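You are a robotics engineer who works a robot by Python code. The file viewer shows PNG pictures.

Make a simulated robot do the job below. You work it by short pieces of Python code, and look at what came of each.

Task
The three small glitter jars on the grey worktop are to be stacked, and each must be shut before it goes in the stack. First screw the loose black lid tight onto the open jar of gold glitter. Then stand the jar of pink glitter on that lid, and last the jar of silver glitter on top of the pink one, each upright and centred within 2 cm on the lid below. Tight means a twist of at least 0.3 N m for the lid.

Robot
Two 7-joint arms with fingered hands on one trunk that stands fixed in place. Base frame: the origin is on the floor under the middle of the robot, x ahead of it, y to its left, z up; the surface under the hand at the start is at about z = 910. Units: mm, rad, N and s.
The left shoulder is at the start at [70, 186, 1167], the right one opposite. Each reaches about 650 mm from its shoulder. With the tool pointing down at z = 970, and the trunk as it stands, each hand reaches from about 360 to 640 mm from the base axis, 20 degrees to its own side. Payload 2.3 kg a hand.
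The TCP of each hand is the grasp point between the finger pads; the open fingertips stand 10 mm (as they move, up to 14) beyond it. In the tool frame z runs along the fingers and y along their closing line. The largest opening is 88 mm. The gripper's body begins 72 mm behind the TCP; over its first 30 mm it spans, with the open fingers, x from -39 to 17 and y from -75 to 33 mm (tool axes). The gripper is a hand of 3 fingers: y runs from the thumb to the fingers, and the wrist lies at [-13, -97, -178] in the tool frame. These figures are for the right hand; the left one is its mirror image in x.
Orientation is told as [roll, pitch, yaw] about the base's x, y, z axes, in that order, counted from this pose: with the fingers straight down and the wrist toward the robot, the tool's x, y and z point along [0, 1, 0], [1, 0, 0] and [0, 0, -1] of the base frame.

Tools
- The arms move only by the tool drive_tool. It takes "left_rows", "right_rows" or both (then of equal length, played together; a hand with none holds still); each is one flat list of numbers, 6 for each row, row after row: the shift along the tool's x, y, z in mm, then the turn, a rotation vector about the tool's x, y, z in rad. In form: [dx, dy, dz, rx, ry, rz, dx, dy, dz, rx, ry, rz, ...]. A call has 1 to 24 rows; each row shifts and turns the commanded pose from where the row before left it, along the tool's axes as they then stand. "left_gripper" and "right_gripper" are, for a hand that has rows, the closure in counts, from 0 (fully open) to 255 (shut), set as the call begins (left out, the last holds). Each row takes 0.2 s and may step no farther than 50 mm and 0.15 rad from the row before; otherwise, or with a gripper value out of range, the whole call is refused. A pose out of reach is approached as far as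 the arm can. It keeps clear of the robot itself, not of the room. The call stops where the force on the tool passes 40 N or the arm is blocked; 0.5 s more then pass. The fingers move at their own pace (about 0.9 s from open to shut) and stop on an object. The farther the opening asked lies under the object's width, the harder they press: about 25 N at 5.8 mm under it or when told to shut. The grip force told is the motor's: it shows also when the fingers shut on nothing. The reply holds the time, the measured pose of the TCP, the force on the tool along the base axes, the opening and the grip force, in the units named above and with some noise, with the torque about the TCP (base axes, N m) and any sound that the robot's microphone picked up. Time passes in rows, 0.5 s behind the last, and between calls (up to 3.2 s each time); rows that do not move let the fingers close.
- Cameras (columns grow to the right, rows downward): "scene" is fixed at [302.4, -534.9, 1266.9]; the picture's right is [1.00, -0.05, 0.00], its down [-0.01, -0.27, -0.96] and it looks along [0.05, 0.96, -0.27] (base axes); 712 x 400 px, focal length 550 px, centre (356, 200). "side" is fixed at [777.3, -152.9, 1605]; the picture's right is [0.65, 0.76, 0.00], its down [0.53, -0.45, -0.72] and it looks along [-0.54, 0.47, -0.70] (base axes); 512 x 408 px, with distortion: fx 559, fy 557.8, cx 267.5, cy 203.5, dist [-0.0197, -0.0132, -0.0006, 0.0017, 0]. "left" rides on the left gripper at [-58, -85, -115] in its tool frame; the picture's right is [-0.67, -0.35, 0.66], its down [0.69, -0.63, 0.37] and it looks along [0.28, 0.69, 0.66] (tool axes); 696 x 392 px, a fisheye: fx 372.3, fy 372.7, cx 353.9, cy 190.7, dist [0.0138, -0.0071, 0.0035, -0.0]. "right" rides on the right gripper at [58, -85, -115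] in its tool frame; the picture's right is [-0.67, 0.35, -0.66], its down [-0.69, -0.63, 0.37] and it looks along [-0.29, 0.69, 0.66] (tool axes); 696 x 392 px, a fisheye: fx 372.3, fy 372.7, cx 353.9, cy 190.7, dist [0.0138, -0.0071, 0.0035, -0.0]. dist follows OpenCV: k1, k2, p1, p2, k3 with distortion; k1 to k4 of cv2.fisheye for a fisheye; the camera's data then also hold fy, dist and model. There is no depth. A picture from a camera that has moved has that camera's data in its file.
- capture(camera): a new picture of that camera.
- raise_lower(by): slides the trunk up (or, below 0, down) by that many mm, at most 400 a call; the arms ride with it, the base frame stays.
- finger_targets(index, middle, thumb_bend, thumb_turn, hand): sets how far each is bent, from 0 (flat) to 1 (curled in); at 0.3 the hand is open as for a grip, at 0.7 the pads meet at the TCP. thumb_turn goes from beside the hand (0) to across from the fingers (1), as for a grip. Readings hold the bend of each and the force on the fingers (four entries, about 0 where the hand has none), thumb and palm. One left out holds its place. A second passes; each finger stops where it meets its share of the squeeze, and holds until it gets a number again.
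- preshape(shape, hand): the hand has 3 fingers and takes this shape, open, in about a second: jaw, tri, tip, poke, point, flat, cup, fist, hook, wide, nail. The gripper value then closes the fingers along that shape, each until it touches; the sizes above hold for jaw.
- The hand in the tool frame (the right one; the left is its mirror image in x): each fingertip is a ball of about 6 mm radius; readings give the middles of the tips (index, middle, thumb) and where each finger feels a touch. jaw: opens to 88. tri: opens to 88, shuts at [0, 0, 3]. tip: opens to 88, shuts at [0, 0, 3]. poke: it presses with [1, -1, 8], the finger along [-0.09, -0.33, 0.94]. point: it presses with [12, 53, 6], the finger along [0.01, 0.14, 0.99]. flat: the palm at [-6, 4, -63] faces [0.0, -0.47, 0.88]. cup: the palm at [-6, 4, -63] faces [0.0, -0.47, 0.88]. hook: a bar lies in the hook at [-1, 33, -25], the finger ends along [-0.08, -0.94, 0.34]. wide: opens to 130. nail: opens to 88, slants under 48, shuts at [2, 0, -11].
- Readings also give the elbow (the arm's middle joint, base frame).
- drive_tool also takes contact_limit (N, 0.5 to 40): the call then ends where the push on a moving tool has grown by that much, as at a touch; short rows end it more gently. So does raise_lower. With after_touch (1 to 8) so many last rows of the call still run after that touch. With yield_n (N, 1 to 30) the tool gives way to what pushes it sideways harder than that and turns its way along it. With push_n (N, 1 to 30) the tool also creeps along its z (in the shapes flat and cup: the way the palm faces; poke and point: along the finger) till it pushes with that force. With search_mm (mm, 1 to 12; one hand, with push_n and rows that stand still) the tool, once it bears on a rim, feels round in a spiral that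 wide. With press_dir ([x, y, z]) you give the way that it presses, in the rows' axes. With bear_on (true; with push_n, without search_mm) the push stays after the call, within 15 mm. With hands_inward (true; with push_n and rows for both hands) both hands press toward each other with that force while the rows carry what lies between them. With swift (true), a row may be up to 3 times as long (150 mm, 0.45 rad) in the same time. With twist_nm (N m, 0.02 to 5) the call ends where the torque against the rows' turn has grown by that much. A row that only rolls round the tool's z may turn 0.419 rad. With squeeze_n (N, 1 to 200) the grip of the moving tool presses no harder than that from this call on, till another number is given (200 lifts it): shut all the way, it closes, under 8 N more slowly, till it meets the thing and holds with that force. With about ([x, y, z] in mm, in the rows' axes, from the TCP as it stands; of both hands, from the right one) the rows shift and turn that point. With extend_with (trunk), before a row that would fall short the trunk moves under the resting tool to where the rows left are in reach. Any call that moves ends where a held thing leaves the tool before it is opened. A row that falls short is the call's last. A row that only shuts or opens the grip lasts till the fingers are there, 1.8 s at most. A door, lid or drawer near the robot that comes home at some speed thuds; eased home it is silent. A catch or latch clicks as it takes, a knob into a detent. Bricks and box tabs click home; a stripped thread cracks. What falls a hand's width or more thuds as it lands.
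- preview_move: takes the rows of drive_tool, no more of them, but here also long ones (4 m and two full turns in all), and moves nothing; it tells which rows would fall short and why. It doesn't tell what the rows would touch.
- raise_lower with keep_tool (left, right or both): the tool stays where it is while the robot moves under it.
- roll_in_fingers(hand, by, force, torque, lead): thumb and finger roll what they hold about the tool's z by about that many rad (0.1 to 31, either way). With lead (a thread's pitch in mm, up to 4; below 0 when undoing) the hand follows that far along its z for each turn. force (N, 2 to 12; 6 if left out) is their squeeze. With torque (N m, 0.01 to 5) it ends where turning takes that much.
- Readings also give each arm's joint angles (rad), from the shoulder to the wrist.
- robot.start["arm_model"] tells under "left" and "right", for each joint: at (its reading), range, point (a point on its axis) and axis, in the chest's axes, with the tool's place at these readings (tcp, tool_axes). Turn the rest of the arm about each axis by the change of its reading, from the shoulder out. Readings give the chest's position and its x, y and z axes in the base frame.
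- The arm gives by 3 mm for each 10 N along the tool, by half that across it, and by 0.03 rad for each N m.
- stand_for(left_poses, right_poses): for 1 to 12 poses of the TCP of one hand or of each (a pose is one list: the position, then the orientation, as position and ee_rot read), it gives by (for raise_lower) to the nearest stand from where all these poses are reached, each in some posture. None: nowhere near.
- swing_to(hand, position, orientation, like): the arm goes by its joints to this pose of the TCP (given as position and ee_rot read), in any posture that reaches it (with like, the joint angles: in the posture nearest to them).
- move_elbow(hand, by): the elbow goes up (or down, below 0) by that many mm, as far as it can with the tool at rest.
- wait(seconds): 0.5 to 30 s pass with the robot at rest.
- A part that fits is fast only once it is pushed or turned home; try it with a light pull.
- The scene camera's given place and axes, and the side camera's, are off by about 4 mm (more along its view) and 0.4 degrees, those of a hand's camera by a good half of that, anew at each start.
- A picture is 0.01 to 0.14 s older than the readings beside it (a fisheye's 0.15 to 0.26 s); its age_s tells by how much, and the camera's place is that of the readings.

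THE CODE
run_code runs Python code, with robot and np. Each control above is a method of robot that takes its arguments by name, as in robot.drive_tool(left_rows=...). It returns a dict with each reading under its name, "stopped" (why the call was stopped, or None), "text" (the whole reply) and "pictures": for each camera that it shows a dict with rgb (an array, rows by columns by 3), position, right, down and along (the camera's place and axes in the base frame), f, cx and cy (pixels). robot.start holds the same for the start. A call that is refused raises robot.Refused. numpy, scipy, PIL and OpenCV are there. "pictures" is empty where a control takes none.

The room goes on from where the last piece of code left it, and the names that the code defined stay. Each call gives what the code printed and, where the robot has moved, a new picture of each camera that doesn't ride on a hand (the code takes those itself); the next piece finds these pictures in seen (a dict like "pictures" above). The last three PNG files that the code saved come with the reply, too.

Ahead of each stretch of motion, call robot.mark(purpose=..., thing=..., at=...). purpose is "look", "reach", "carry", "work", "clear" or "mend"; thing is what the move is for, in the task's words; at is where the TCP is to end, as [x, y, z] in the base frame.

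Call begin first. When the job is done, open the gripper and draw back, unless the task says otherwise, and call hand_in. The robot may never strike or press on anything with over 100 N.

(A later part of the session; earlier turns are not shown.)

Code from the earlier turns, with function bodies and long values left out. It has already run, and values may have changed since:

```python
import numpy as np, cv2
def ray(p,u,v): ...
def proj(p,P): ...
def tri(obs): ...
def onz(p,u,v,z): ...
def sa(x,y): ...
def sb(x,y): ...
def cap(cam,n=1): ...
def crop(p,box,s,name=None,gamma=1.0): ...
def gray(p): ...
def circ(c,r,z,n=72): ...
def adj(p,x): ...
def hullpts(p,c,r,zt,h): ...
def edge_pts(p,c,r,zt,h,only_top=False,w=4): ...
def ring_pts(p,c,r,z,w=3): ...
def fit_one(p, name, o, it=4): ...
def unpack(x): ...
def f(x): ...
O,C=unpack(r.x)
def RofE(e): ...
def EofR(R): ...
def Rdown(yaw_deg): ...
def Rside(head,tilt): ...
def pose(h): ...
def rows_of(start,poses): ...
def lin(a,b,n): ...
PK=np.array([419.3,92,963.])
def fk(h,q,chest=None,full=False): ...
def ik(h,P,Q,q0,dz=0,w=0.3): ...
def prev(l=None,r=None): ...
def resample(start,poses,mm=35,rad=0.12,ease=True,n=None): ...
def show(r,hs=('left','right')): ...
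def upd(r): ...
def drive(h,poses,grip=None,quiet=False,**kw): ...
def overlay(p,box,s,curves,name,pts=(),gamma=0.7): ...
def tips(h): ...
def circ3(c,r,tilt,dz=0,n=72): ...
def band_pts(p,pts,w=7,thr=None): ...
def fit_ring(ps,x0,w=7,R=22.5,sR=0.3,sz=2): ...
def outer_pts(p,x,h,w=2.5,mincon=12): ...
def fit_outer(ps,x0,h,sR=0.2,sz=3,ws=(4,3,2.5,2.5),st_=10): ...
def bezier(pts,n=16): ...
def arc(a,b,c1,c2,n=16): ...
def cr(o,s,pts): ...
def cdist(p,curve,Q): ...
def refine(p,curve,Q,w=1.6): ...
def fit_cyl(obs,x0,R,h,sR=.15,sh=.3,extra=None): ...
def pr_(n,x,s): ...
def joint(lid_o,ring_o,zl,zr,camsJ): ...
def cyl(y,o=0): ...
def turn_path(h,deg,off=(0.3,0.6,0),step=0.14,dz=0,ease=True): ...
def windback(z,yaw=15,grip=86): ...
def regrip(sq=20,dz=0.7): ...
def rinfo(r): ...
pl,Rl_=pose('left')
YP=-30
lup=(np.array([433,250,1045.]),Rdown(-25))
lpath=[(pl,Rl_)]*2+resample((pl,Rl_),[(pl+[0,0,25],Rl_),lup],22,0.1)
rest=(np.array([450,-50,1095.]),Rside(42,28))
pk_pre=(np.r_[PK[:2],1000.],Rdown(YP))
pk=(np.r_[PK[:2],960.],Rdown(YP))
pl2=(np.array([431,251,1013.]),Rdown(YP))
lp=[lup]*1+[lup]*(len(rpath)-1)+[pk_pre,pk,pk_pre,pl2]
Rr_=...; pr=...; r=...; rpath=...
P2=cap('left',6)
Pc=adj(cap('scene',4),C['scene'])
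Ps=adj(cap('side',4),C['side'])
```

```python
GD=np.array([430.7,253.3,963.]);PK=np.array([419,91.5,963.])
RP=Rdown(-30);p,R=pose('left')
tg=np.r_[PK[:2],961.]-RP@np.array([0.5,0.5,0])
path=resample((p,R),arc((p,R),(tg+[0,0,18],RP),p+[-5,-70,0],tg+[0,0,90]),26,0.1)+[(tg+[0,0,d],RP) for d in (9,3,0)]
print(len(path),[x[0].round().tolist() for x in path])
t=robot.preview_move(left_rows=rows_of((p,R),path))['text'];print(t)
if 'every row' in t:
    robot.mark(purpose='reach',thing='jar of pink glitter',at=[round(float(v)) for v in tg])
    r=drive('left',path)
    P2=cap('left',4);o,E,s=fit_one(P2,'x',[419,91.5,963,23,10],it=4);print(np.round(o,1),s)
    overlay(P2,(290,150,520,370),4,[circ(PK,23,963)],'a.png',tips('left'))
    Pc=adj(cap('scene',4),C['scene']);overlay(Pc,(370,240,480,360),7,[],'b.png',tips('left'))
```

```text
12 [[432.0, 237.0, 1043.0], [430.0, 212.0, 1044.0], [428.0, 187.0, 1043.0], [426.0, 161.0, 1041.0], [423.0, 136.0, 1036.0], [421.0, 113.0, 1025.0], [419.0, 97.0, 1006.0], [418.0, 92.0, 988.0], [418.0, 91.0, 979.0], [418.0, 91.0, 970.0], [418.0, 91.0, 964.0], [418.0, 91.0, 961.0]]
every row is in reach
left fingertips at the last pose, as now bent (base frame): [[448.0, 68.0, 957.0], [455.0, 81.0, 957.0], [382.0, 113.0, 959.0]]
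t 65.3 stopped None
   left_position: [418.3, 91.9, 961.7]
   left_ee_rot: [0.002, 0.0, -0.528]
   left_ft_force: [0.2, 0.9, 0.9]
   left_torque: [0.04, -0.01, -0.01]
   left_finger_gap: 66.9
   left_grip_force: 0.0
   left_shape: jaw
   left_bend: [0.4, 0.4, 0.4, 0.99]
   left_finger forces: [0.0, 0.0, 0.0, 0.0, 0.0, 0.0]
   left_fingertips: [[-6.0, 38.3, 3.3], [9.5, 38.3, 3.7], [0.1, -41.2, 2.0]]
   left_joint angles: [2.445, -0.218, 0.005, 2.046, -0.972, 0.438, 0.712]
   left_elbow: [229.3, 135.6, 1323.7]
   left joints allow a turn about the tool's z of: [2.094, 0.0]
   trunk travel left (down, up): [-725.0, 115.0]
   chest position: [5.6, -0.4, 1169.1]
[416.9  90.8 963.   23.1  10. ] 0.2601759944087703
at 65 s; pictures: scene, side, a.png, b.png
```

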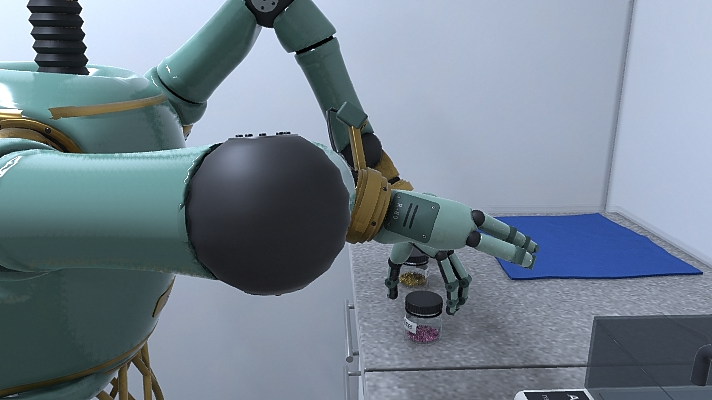

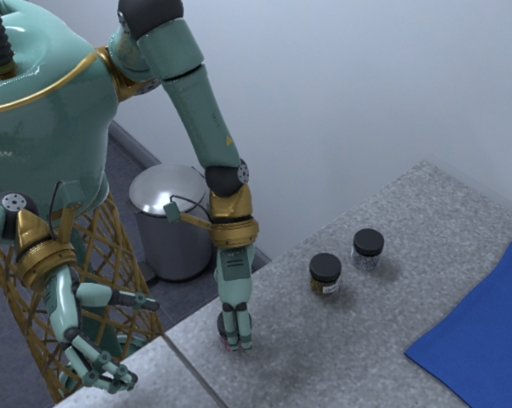

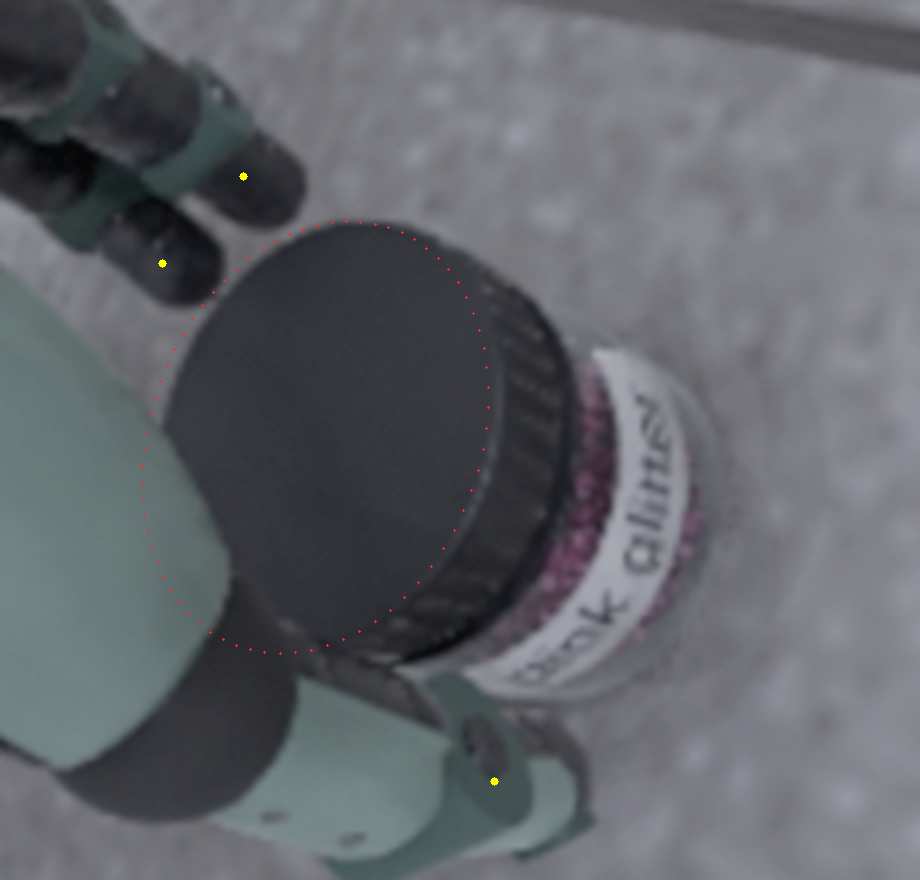

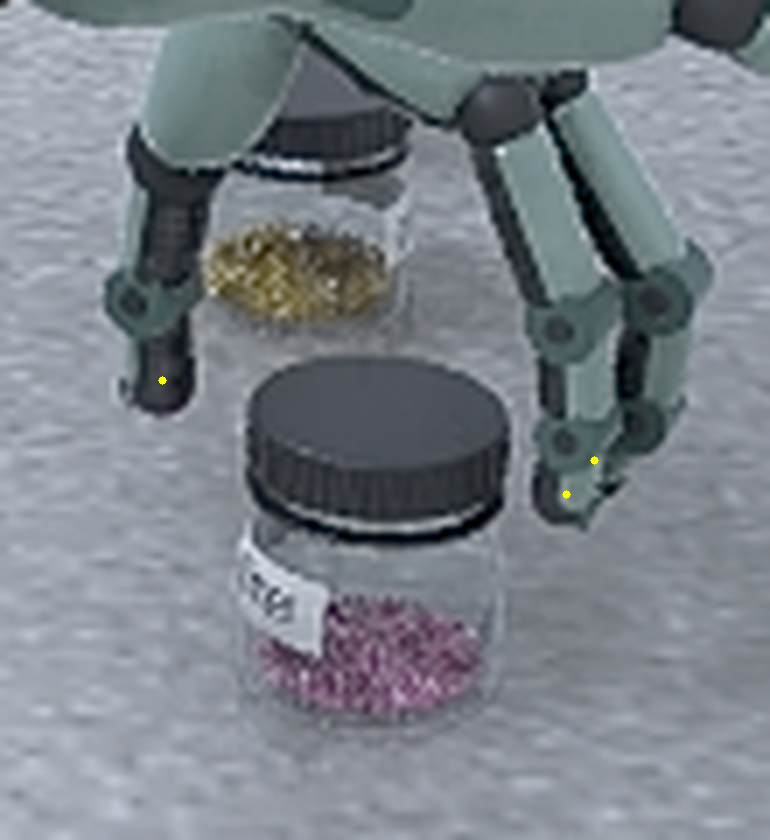

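```python
r=regrip(12,-0.5)
ff=r['left_finger forces']
if ff[4]>6 and ff[0]+ff[1]>6:
    p,R=pose('left');zpick=p[2]
    hov=np.r_[GD[:2],zpick+52+9]-RP@np.array([0.3,0.3,0])
    path=resample((p,R),arc((p,R),(hov,RP),p+[0,0,115],hov+[-3,-40,30]),22,0.1)
    print(len(path),[x[0].round().tolist() for x in path])
    t=robot.preview_move(left_rows=rows_of((p,R),path))['text'];print(t)
    if 'every row' in t:
        robot.mark(purpose='carry',thing='jar of pink glitter',at=[round(float(v)) for v in hov-[0,0,9]])
        r=drive('left',path)
        P2=cap('left',4);crop(P2,(290,150,560,392),4,'a.png',0.7)
        Pc=adj(cap('scene',4),C['scene']);overlay(Pc,(370,200,460,300),9,[circ(GD,23,963)],'b.png')
        Ps=adj(cap('side',4),C['side']);overlay(Ps,(285,205,395,305),9,[circ(GD,23,963)],'c.png')
```

```text
grip [7.3, 3.9, 0.0, 0.0, 11.3, 0.0] [-0.3, 0.6, 0.6] [0.0, 0.02, -0.01] [417.9, 92.1, 961.2] [[-5.4, 23.4, 3.3], [7.5, 19.8, 2.7], [0.7, -22.6, 1.9]] None
12 [[418.0, 93.0, 972.0], [418.0, 96.0, 992.0], [419.0, 103.0, 1011.0], [420.0, 116.0, 1027.0], [421.0, 133.0, 1039.0], [423.0, 153.0, 1045.0], [424.0, 173.0, 1047.0], [426.0, 194.0, 1045.0], [427.0, 214.0, 1041.0], [429.0, 233.0, 1033.0], [430.0, 247.0, 1026.0], [430.0, 253.0, 1022.0]]
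every row is in reach
left fingertips at the last pose, as now bent (base frame): [[450.0, 236.0, 1018.0], [456.0, 250.0, 1018.0], [406.0, 267.0, 1018.0]]
t 71.2 stopped None
   left_position: [428.4, 253.4, 1021.3]
   left_ee_rot: [-0.002, 0.001, -0.52]
   left_ft_force: [1.0, 0.4, 0.7]
   left_torque: [0.02, 0.02, 0.02]
   left_finger_gap: 38.6
   left_grip_force: 11.8
   left_shape: jaw
   left_bend: [0.52, 0.53, 0.53, 1.0]
   left_finger forces: [7.2, 3.7, 0.1, 0.1, 11.0, 0.0]
   left_fingertips: [[-5.2, 26.1, 3.8], [10.1, 23.7, 3.2], [-0.4, -26.9, 3.2]]
   left_touch: [[-5.4, 22.8, 3.4], [8.3, 20.9, 2.7], [-1.2, -23.3, 1.9]]
   left_joint angles: [2.573, 1.052, 0.405, 1.834, -1.126, -0.609, -0.113]
   left_elbow: [152.2, 381.3, 1258.8]
   left joints allow a turn about the tool's z of: [1.571, -0.175]
   trunk travel left (down, up): [-725.0, 115.0]
   chest position: [5.7, 1.3, 1167.2]
at 71 s; pictures: scene, side, a.png, b.png, c.png
```

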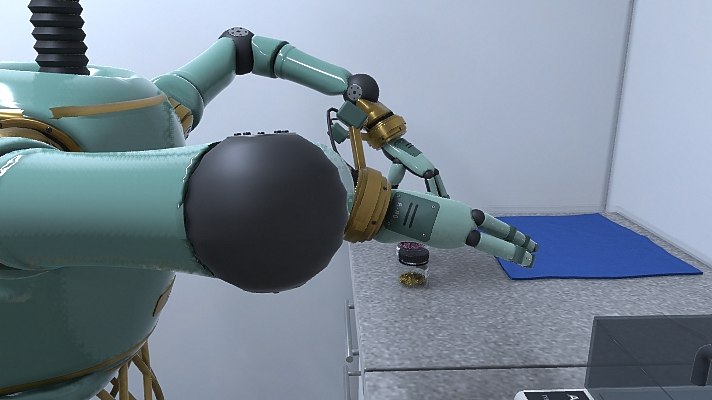

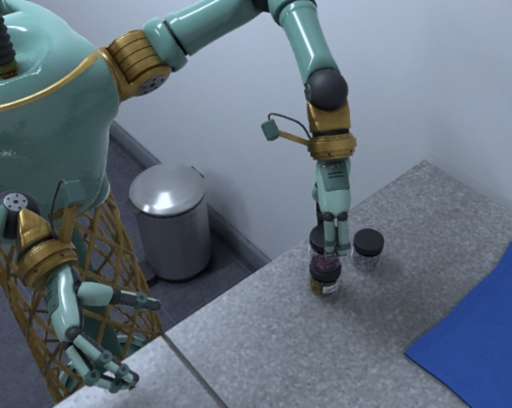

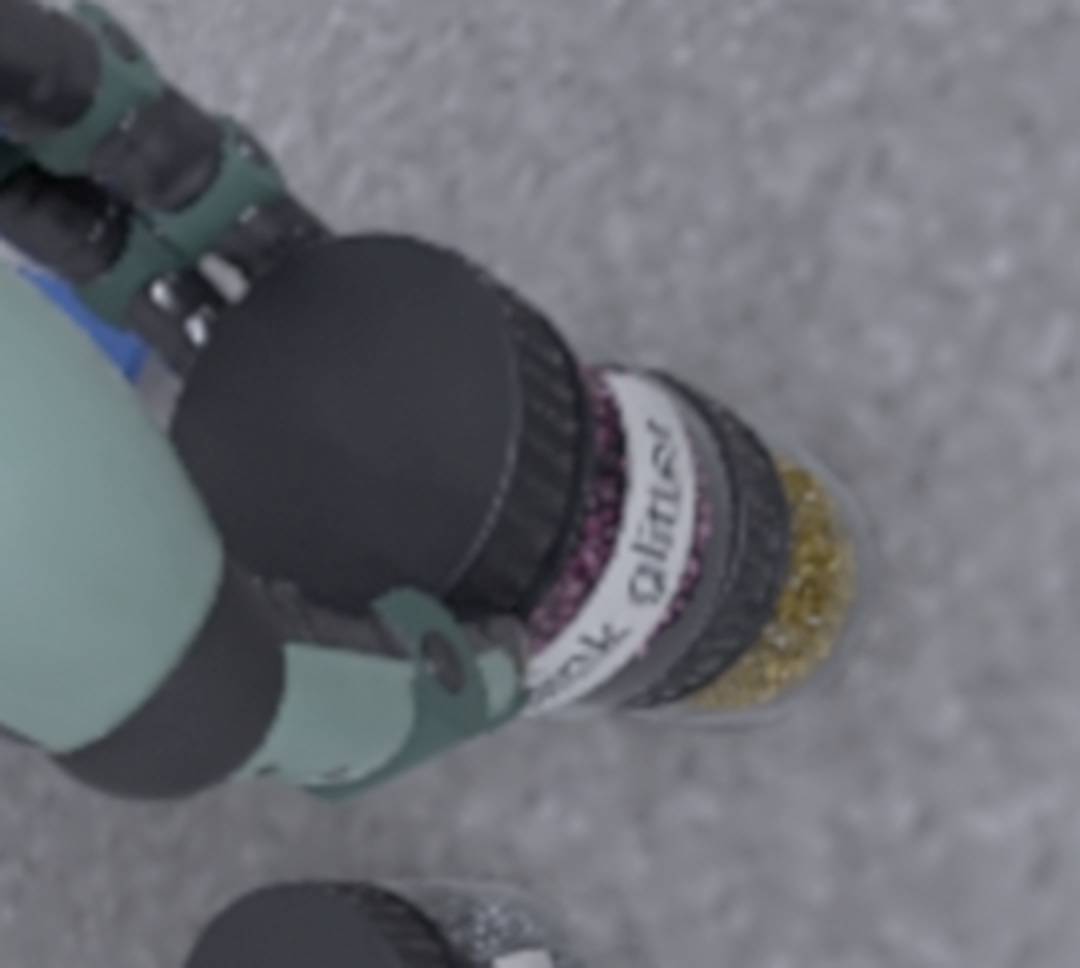

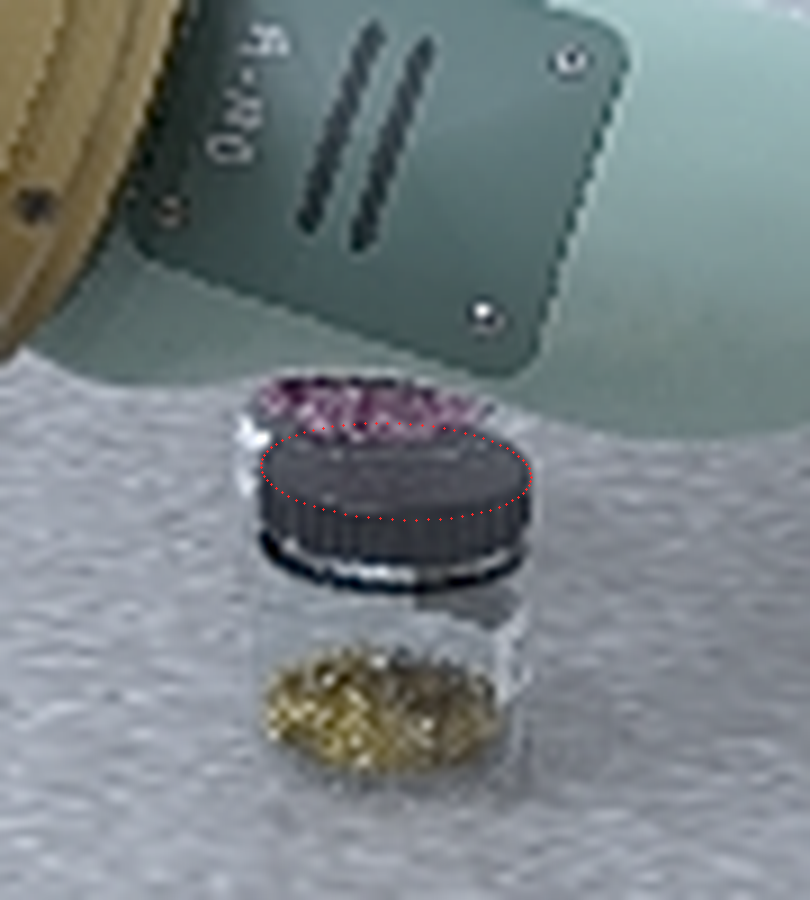

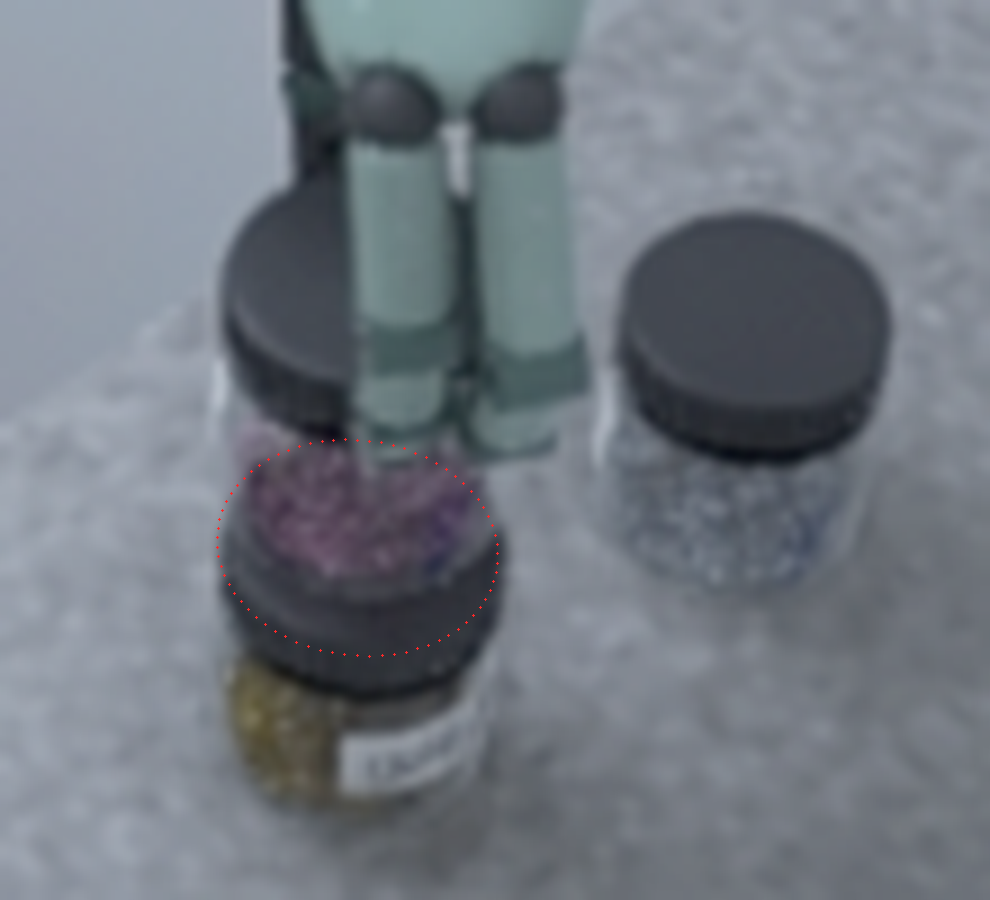

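```python
p,R=pose('left');d=np.array([3.3,-1.5,0])
path=[(p+d*min(1,k)-[0,0,dz],R) for k,dz in ((.6,1.5),(1,3.5),(1,5),(1,6.5),(1,8),(1,9),(1,10),(1,11),(1,12),(1,13))]
r=drive('left',path,contact_limit=2.5)
P2=cap('left',4);crop(P2,(290,150,560,392),4,'a.png',0.7)
Pc=adj(cap('scene',4),C['scene']);overlay(Pc,(370,200,460,300),9,[],'b.png')
Ps=adj(cap('side',4),C['side']);overlay(Ps,(285,205,395,305),9,[],'c.png')
```

```text
t 73.2 stopped stopped in row 8 (left hand): the force on the tool changed by as much as was asked; the commanded pose now lies on the row's line, as far along as the tool got
   left_position: [434.0, 251.1, 1013.9]
   left_ee_rot: [-0.002, 0.001, -0.52]
   left_ft_force: [1.0, 0.9, 2.1]
   left_torque: [0.0, 0.01, -0.02]
   left_finger_gap: 38.6
   left_grip_force: 12.3
   left_shape: jaw
   left_bend: [0.52, 0.53, 0.53, 1.0]
   left_finger forces: [7.1, 3.8, 0.1, 0.0, 11.1, 0.0]
   left_fingertips: [[-5.2, 26.7, 2.4], [9.6, 24.2, 2.9], [-0.4, -26.9, 3.2]]
   left_touch: [[-5.3, 23.2, 2.6], [7.2, 20.9, 3.3], [0.4, -23.5, 1.9]]
   left_joint angles: [2.522, 1.03, 0.414, 1.815, -1.117, -0.572, -0.12]
   left_elbow: [159.9, 375.9, 1258.8]
   left joints allow a turn about the tool's z of: [1.396, -0.175]
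   trunk travel left (down, up): [-726.0, 114.0]
   chest position: [5.3, 1.3, 1167.2]
   stopped in row 8 (left hand): the force on the tool changed by as much as was asked; the commanded pose now lies on the row's line, as far along as the tool got
at 73 s; pictures: scene, side, a.png, b.png, c.png
```

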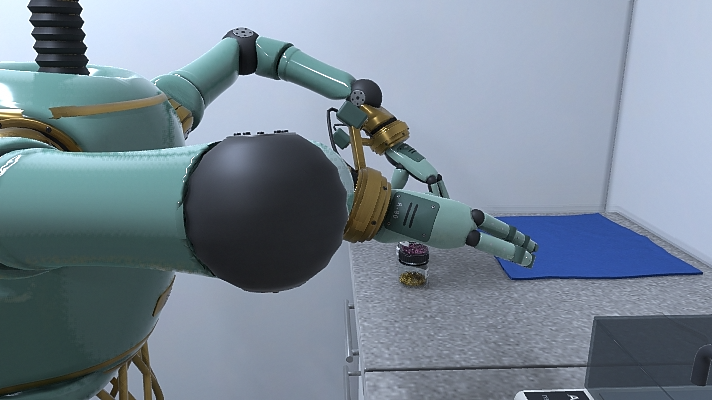

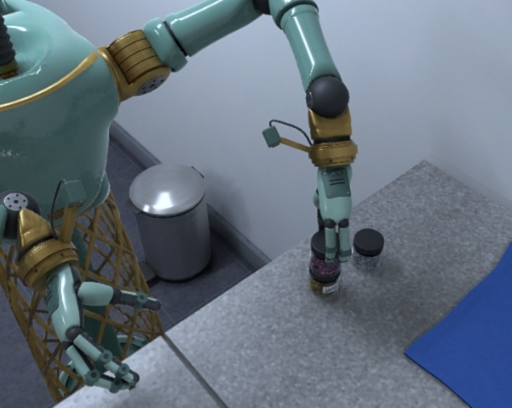

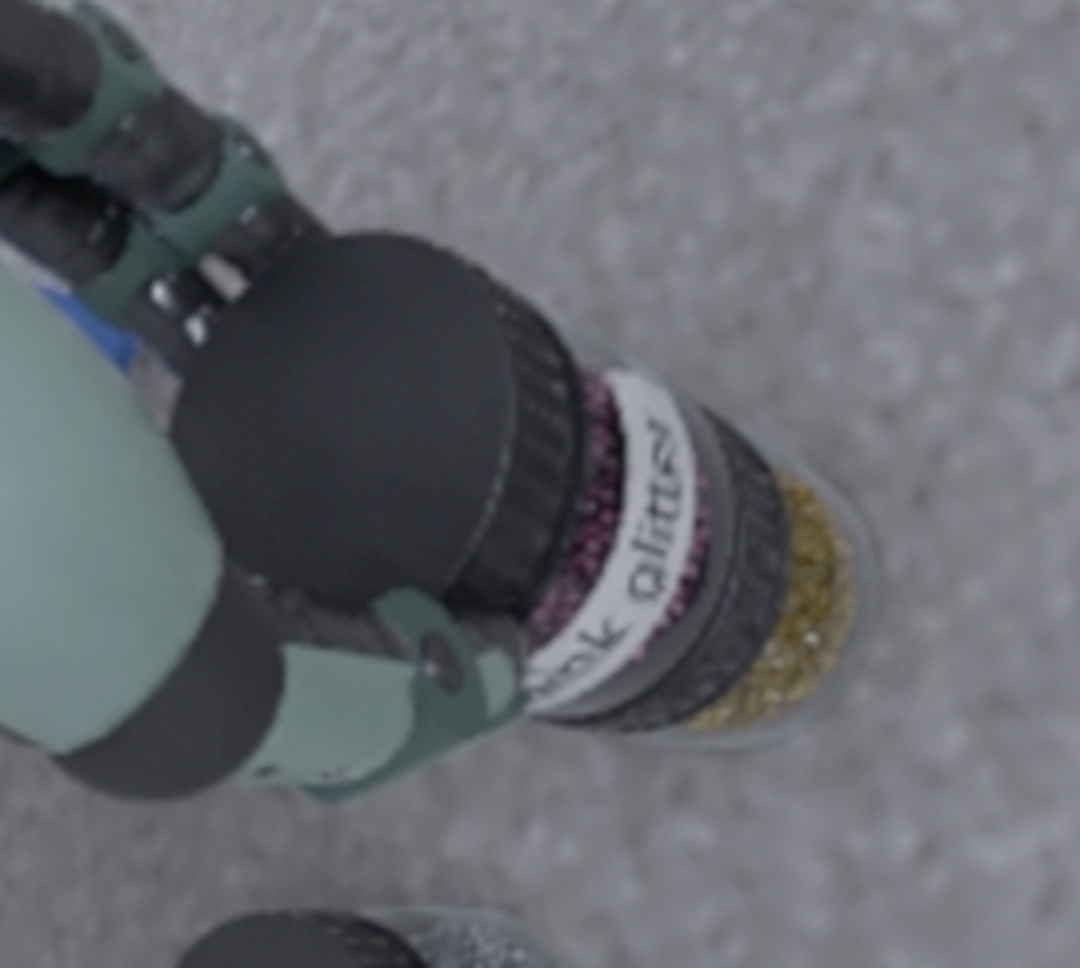

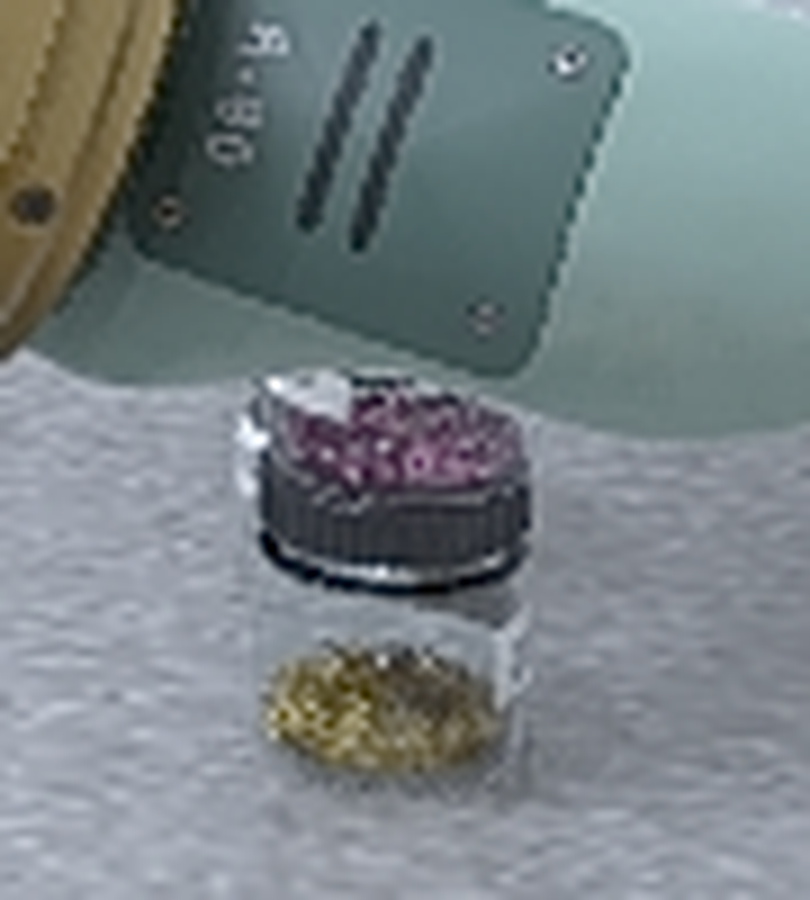

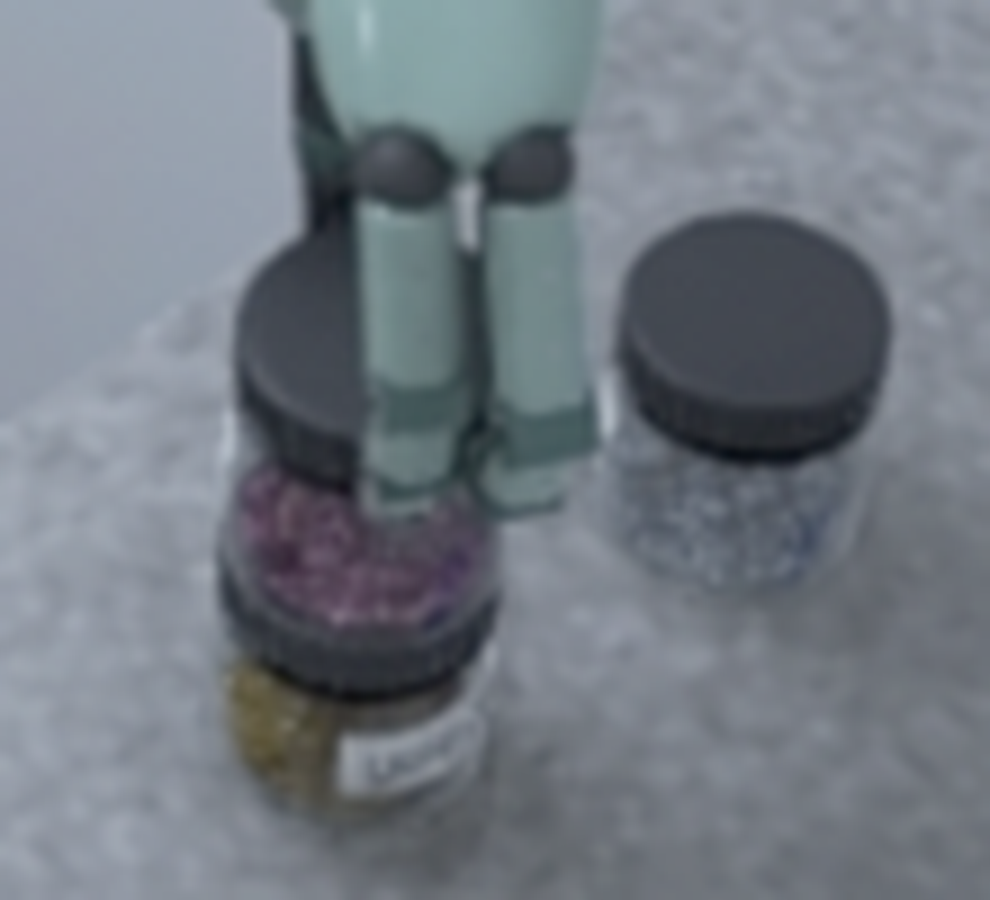

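```python
p,R=pose('left');PKtcp=p.copy()
robot.mark(purpose='clear',thing='jar of pink glitter',at=[round(float(v)) for v in p+[0,0,26]])
r=drive('left',[(p,R)]*3+[(p+[0,0,d],R) for d in (5,15,26)],grip=62,quiet=True);print(r['stopped'],r['left_position'],r['left_finger_gap'])
P2=cap('left',4);Ps=adj(cap('side',4),C['side'])
for cn,pp in (('left',P2),('side',Ps)):
    o,E,s=fit_one(pp,'x',[439,341.6,963,23,10],it=6);print('silver',cn,np.round(o,1),len(E),round(s,2))
o,E,s=fit_one(P2,'x',[432,252,1015.5,23,10],it=6);print('pink',np.round(o,1),len(E),round(s,2))
crop(P2,(290,150,560,392),4,'a.png',0.7)
```

```text
None [433.1, 253.1, 1039.4] 66.7
silver left [436.3 339.8 963.   26.2  10. ] 12 0.52
silver side [438.2 342.6 963.   23.1  10. ] 38 0.17
pink [ 432.5  251.4 1015.5   23.    10. ] 35 0.19
at 76 s; pictures: scene, side, a.png
```

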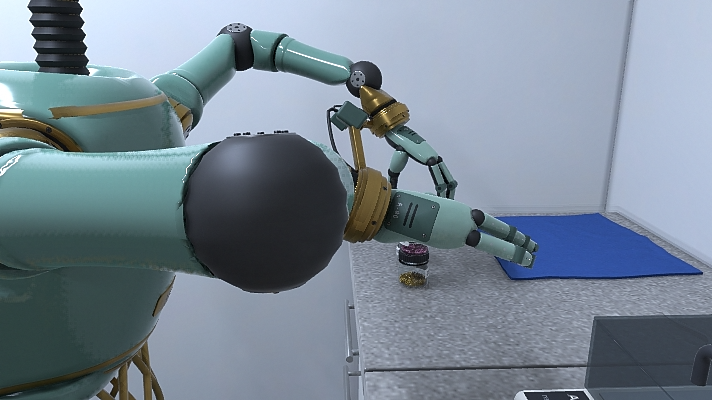

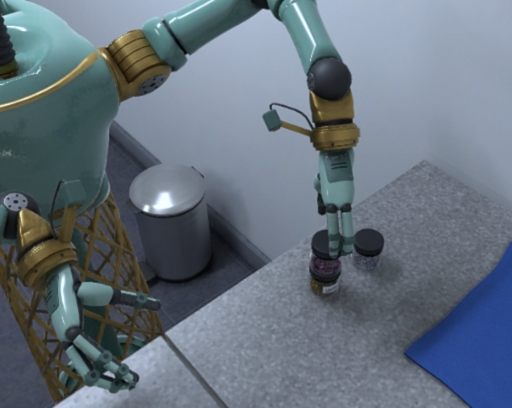

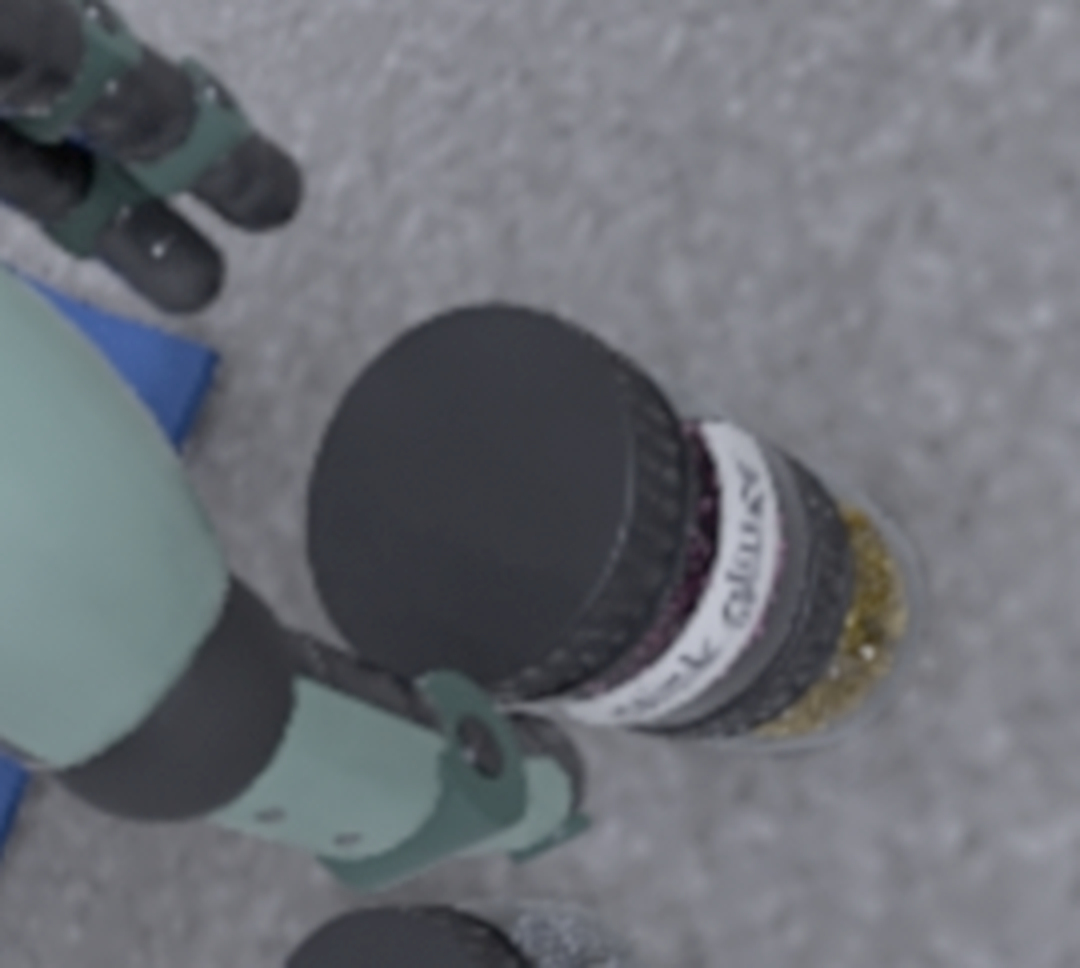

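```python
PK2=np.array([432.5,251.6,1015.5]);SV=np.array([438.8,341.2,963.])
p,R=pose('left');tg=np.r_[SV[:2],961.]
path=resample((p,R),arc((p,R),(tg+[0,0,18],RP),p+[3,50,10],tg+[0,0,95]),22,0.1)+[(tg+[0,0,d],RP) for d in (9,3,0)]
print(len(path),[x[0].round().tolist() for x in path])
t=robot.preview_move(left_rows=rows_of((p,R),path+[(tg+[0,0,120],RP),(np.r_[PK2[:2],1075],RP)]))['text'];print(t)
if 'every row' in t:
    robot.mark(purpose='reach',thing='jar of silver glitter',at=[round(float(v)) for v in tg])
    r=drive('left',path)
    P2=cap('left',4);o,E,s=fit_one(P2,'x',[439,341,963,23,10],it=4);print(np.round(o,1),s)
    overlay(P2,(290,100,600,392),3,[circ(SV,23,963)],'a.png',tips('left'))
```

```text
11 [[434.0, 263.0, 1041.0], [435.0, 283.0, 1045.0], [436.0, 304.0, 1045.0], [438.0, 323.0, 1038.0], [438.0, 335.0, 1021.0], [439.0, 340.0, 1002.0], [439.0, 341.0, 986.0], [439.0, 341.0, 979.0], [439.0, 341.0, 970.0], [439.0, 341.0, 964.0], [439.0, 341.0, 961.0]]
every row is in reach
left fingertips at the last pose, as now bent (base frame): [[463.0, 226.0, 1072.0], [471.0, 239.0, 1072.0], [398.0, 271.0, 1073.0]]
t 78.2 stopped None
   left_position: [439.1, 341.5, 960.2]
   left_ee_rot: [-0.001, 0.0, -0.53]
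   left_ft_force: [-0.1, -0.9, 0.8]
   left_torque: [-0.05, 0.0, 0.03]
   left_finger_gap: 66.7
   left_grip_force: 0.0
   left_shape: jaw
   left_bend: [0.4, 0.4, 0.4, 0.99]
   left_finger forces: [0.1, 0.1, 0.1, 0.0, 0.0, 0.0]
   left_fingertips: [[-5.5, 39.0, 2.6], [10.6, 39.1, 3.4], [-0.3, -39.2, 1.9]]
   left_joint angles: [2.244, 1.194, 0.52, 1.464, -0.838, -0.644, -0.723]
   left_elbow: [157.5, 393.0, 1212.7]
   left joints allow a turn about the tool's z of: [0.698, -0.175]
   trunk travel left (down, up): [-726.0, 114.0]
   chest position: [4.6, 1.7, 1168.1]
[435.2 340.3 963.   22.7  10. ] 0.3278493249858335
at 78 s; pictures: scene, side, a.png
```

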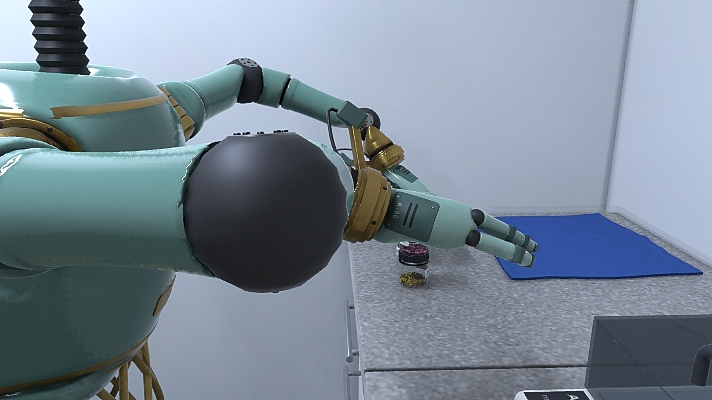

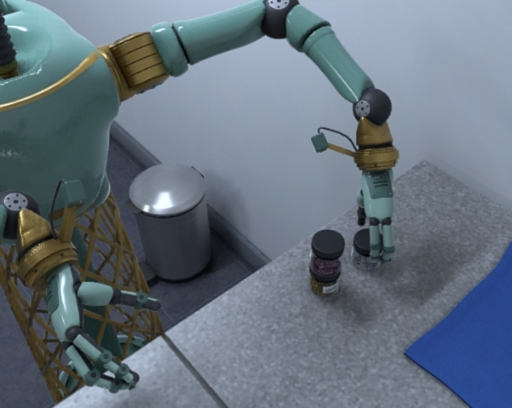

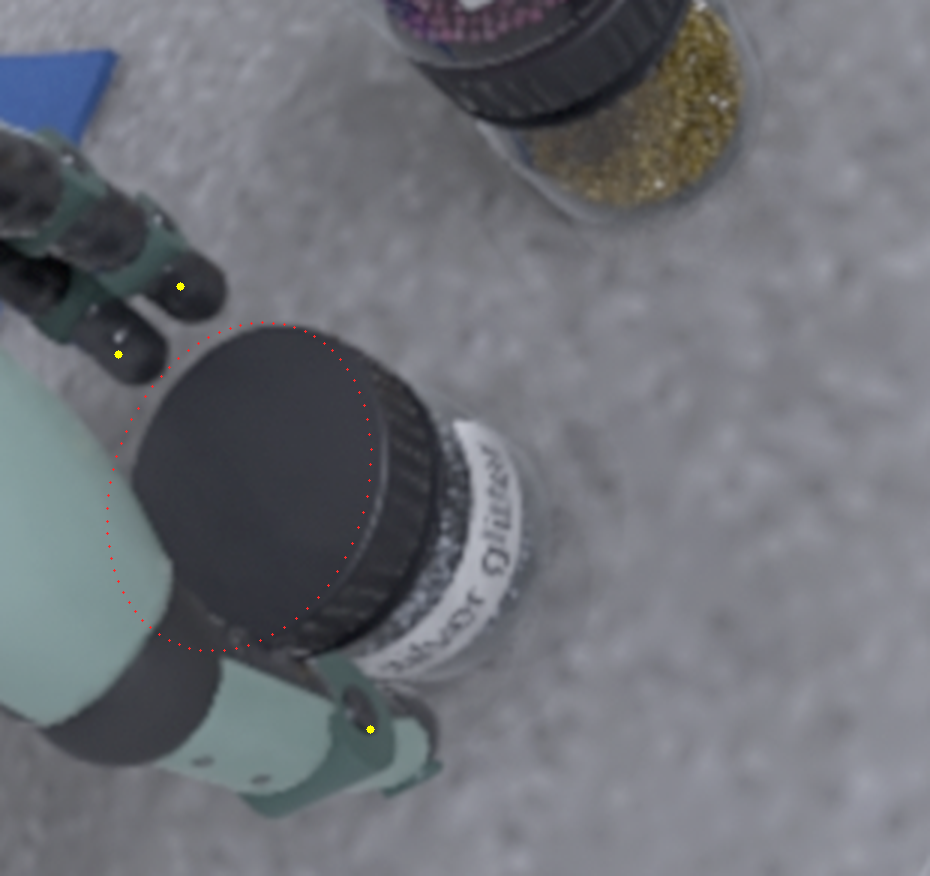

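```python
r=upd(robot.drive_tool(left_rows=[-1.2,-0.5,0,0,0,0]+[0]*18,left_gripper=255,squeeze_n=12));ff=r['left_finger forces'];print(ff,r['left_position'],r.get('left_touch'))
if ff[4]>6 and ff[0]+ff[1]>6:
    p,R=pose('left');zpick=p[2]
    hov=np.r_[PK2[:2]+[0.8,0.3],zpick+104.7+10]
    path=resample((p,R),arc((p,R),(hov,RP),p+[0,0,175],hov+[3,45,22]),22,0.1)
    print(len(path),[x[0].round().tolist() for x in path])
    clear=min((x[0][2]-zpick+911-1015.5) for x in path if np.linalg.norm(x[0][:2]-PK2[:2])<62);print('clear',clear)
    t=robot.preview_move(left_rows=rows_of((p,R),path))['text'];print(t)
    if 'every row' in t and clear>8:
        robot.mark(purpose='carry',thing='jar of silver glitter',at=[round(float(v)) for v in hov-[0,0,10]])
        r=drive('left',path)
        P2=cap('left',4);crop(P2,(290,150,560,392),4,'a.png',0.7)
        P1=cap('right',4);crop(P1,(0,0,696,392),2,'b.png',0.7)
        Ps=adj(cap('side',4),C['side']);overlay(Ps,(285,180,385,305),8,[circ(PK2,23,1015.5)],'c.png')
```

```text
[0.8, 0.9, 0.0, 0.0, 1.7, 0.0] [438.3, 339.5, 961.6] [[-2.7, 20.0, 3.3], [8.0, 19.8, 4.1], [0.6, -25.1, 2.3]]
at 79 s; pictures: scene, side
```

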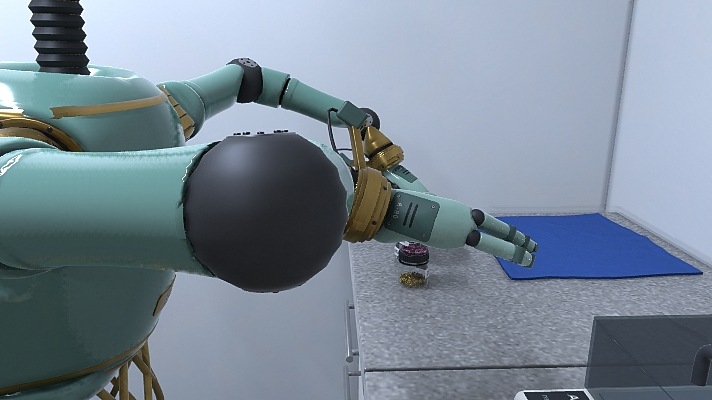

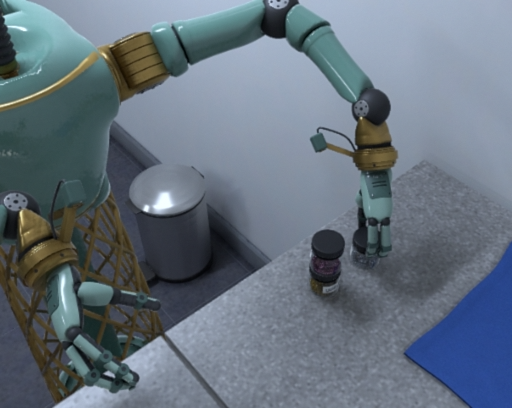

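```python
r=upd(robot.wait(seconds=0.5));ff=r['left_finger forces'];print(ff,r['left_position'],r.get('left_touch'),r['left_ft_force'])
if ff[4]>6 and ff[0]+ff[1]>6:
    p,R=pose('left');zpick=p[2]
    hov=np.r_[PK2[:2]+[1.5,-0.2],zpick+104.7+11]
    path=resample((p,R),arc((p,R),(hov,RP),p+[0,0,175],hov+[3,45,22]),22,0.1)
    print(len(path),[x[0].round().tolist() for x in path])
    clear=min((x[0][2]-zpick+911-1015.5) for x in path if np.linalg.norm(x[0][:2]-PK2[:2])<62);print('clear',clear)
    t=robot.preview_move(left_rows=rows_of((p,R),path))['text'];print(t)
    if 'every row' in t and clear>8:
        robot.mark(purpose='carry',thing='jar of silver glitter',at=[round(float(v)) for v in hov-[0,0,11]])
        r=drive('left',path)
        P2=cap('left',4);crop(P2,(290,150,560,392),4,'a.png',0.7)
        P1=cap('right',4);crop(P1,(0,0,696,392),2,'b.png',0.7)
        Ps=adj(cap('side',4),C['side']);overlay(Ps,(285,180,385,305),8,[circ(PK2,23,1015.5)],'c.png')
```

```text
[5.4, 3.8, 0.0, 0.0, 9.0, 0.0] [438.2, 339.5, 961.5] [[-3.5, 20.2, 3.2], [8.4, 21.5, 3.0], [0.2, -23.9, 1.9]] [0.0, -0.1, 0.9]
11 [[438.0, 339.0, 972.0], [438.0, 339.0, 993.0], [438.0, 338.0, 1015.0], [438.0, 336.0, 1036.0], [438.0, 332.0, 1057.0], [438.0, 325.0, 1077.0], [437.0, 312.0, 1093.0], [436.0, 292.0, 1095.0], [435.0, 272.0, 1088.0], [434.0, 258.0, 1081.0], [434.0, 251.0, 1077.0]]
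clear 11.200000000000045
every row is in reach
left fingertips at the last pose, as now bent (base frame): [[453.0, 234.0, 1074.0], [460.0, 246.0, 1074.0], [410.0, 265.0, 1075.0]]
t 82.9 stopped None
   left_position: [433.1, 250.0, 1079.0]
   left_ee_rot: [0.001, 0.002, -0.521]
   left_ft_force: [0.1, 0.7, 0.3]
   left_torque: [0.01, -0.01, -0.02]
   left_finger_gap: 38.0
   left_grip_force: 11.7
   left_shape: jaw
   left_bend: [0.53, 0.53, 0.53, 1.0]
   left_finger forces: [7.4, 4.8, 0.1, 0.0, 12.0, 0.0]
   left_fingertips: [[-4.8, 23.8, 2.5], [9.5, 24.3, 3.0], [0.2, -27.8, 1.6]]
   left_touch: [[-4.6, 20.6, 2.9], [9.2, 20.9, 2.2], [0.1, -23.9, 1.6]]
   left_joint angles: [2.677, 0.988, 0.464, 1.744, -0.974, -0.778, -0.169]
   left_elbow: [146.6, 371.0, 1277.6]
   left joints allow a turn about the tool's z of: [1.396, -2.967]
   trunk travel left (down, up): [-726.0, 114.0]
   chest position: [5.8, 0.9, 1166.3]
at 83 s; pictures: scene, side, a.png, b.png, c.png
```

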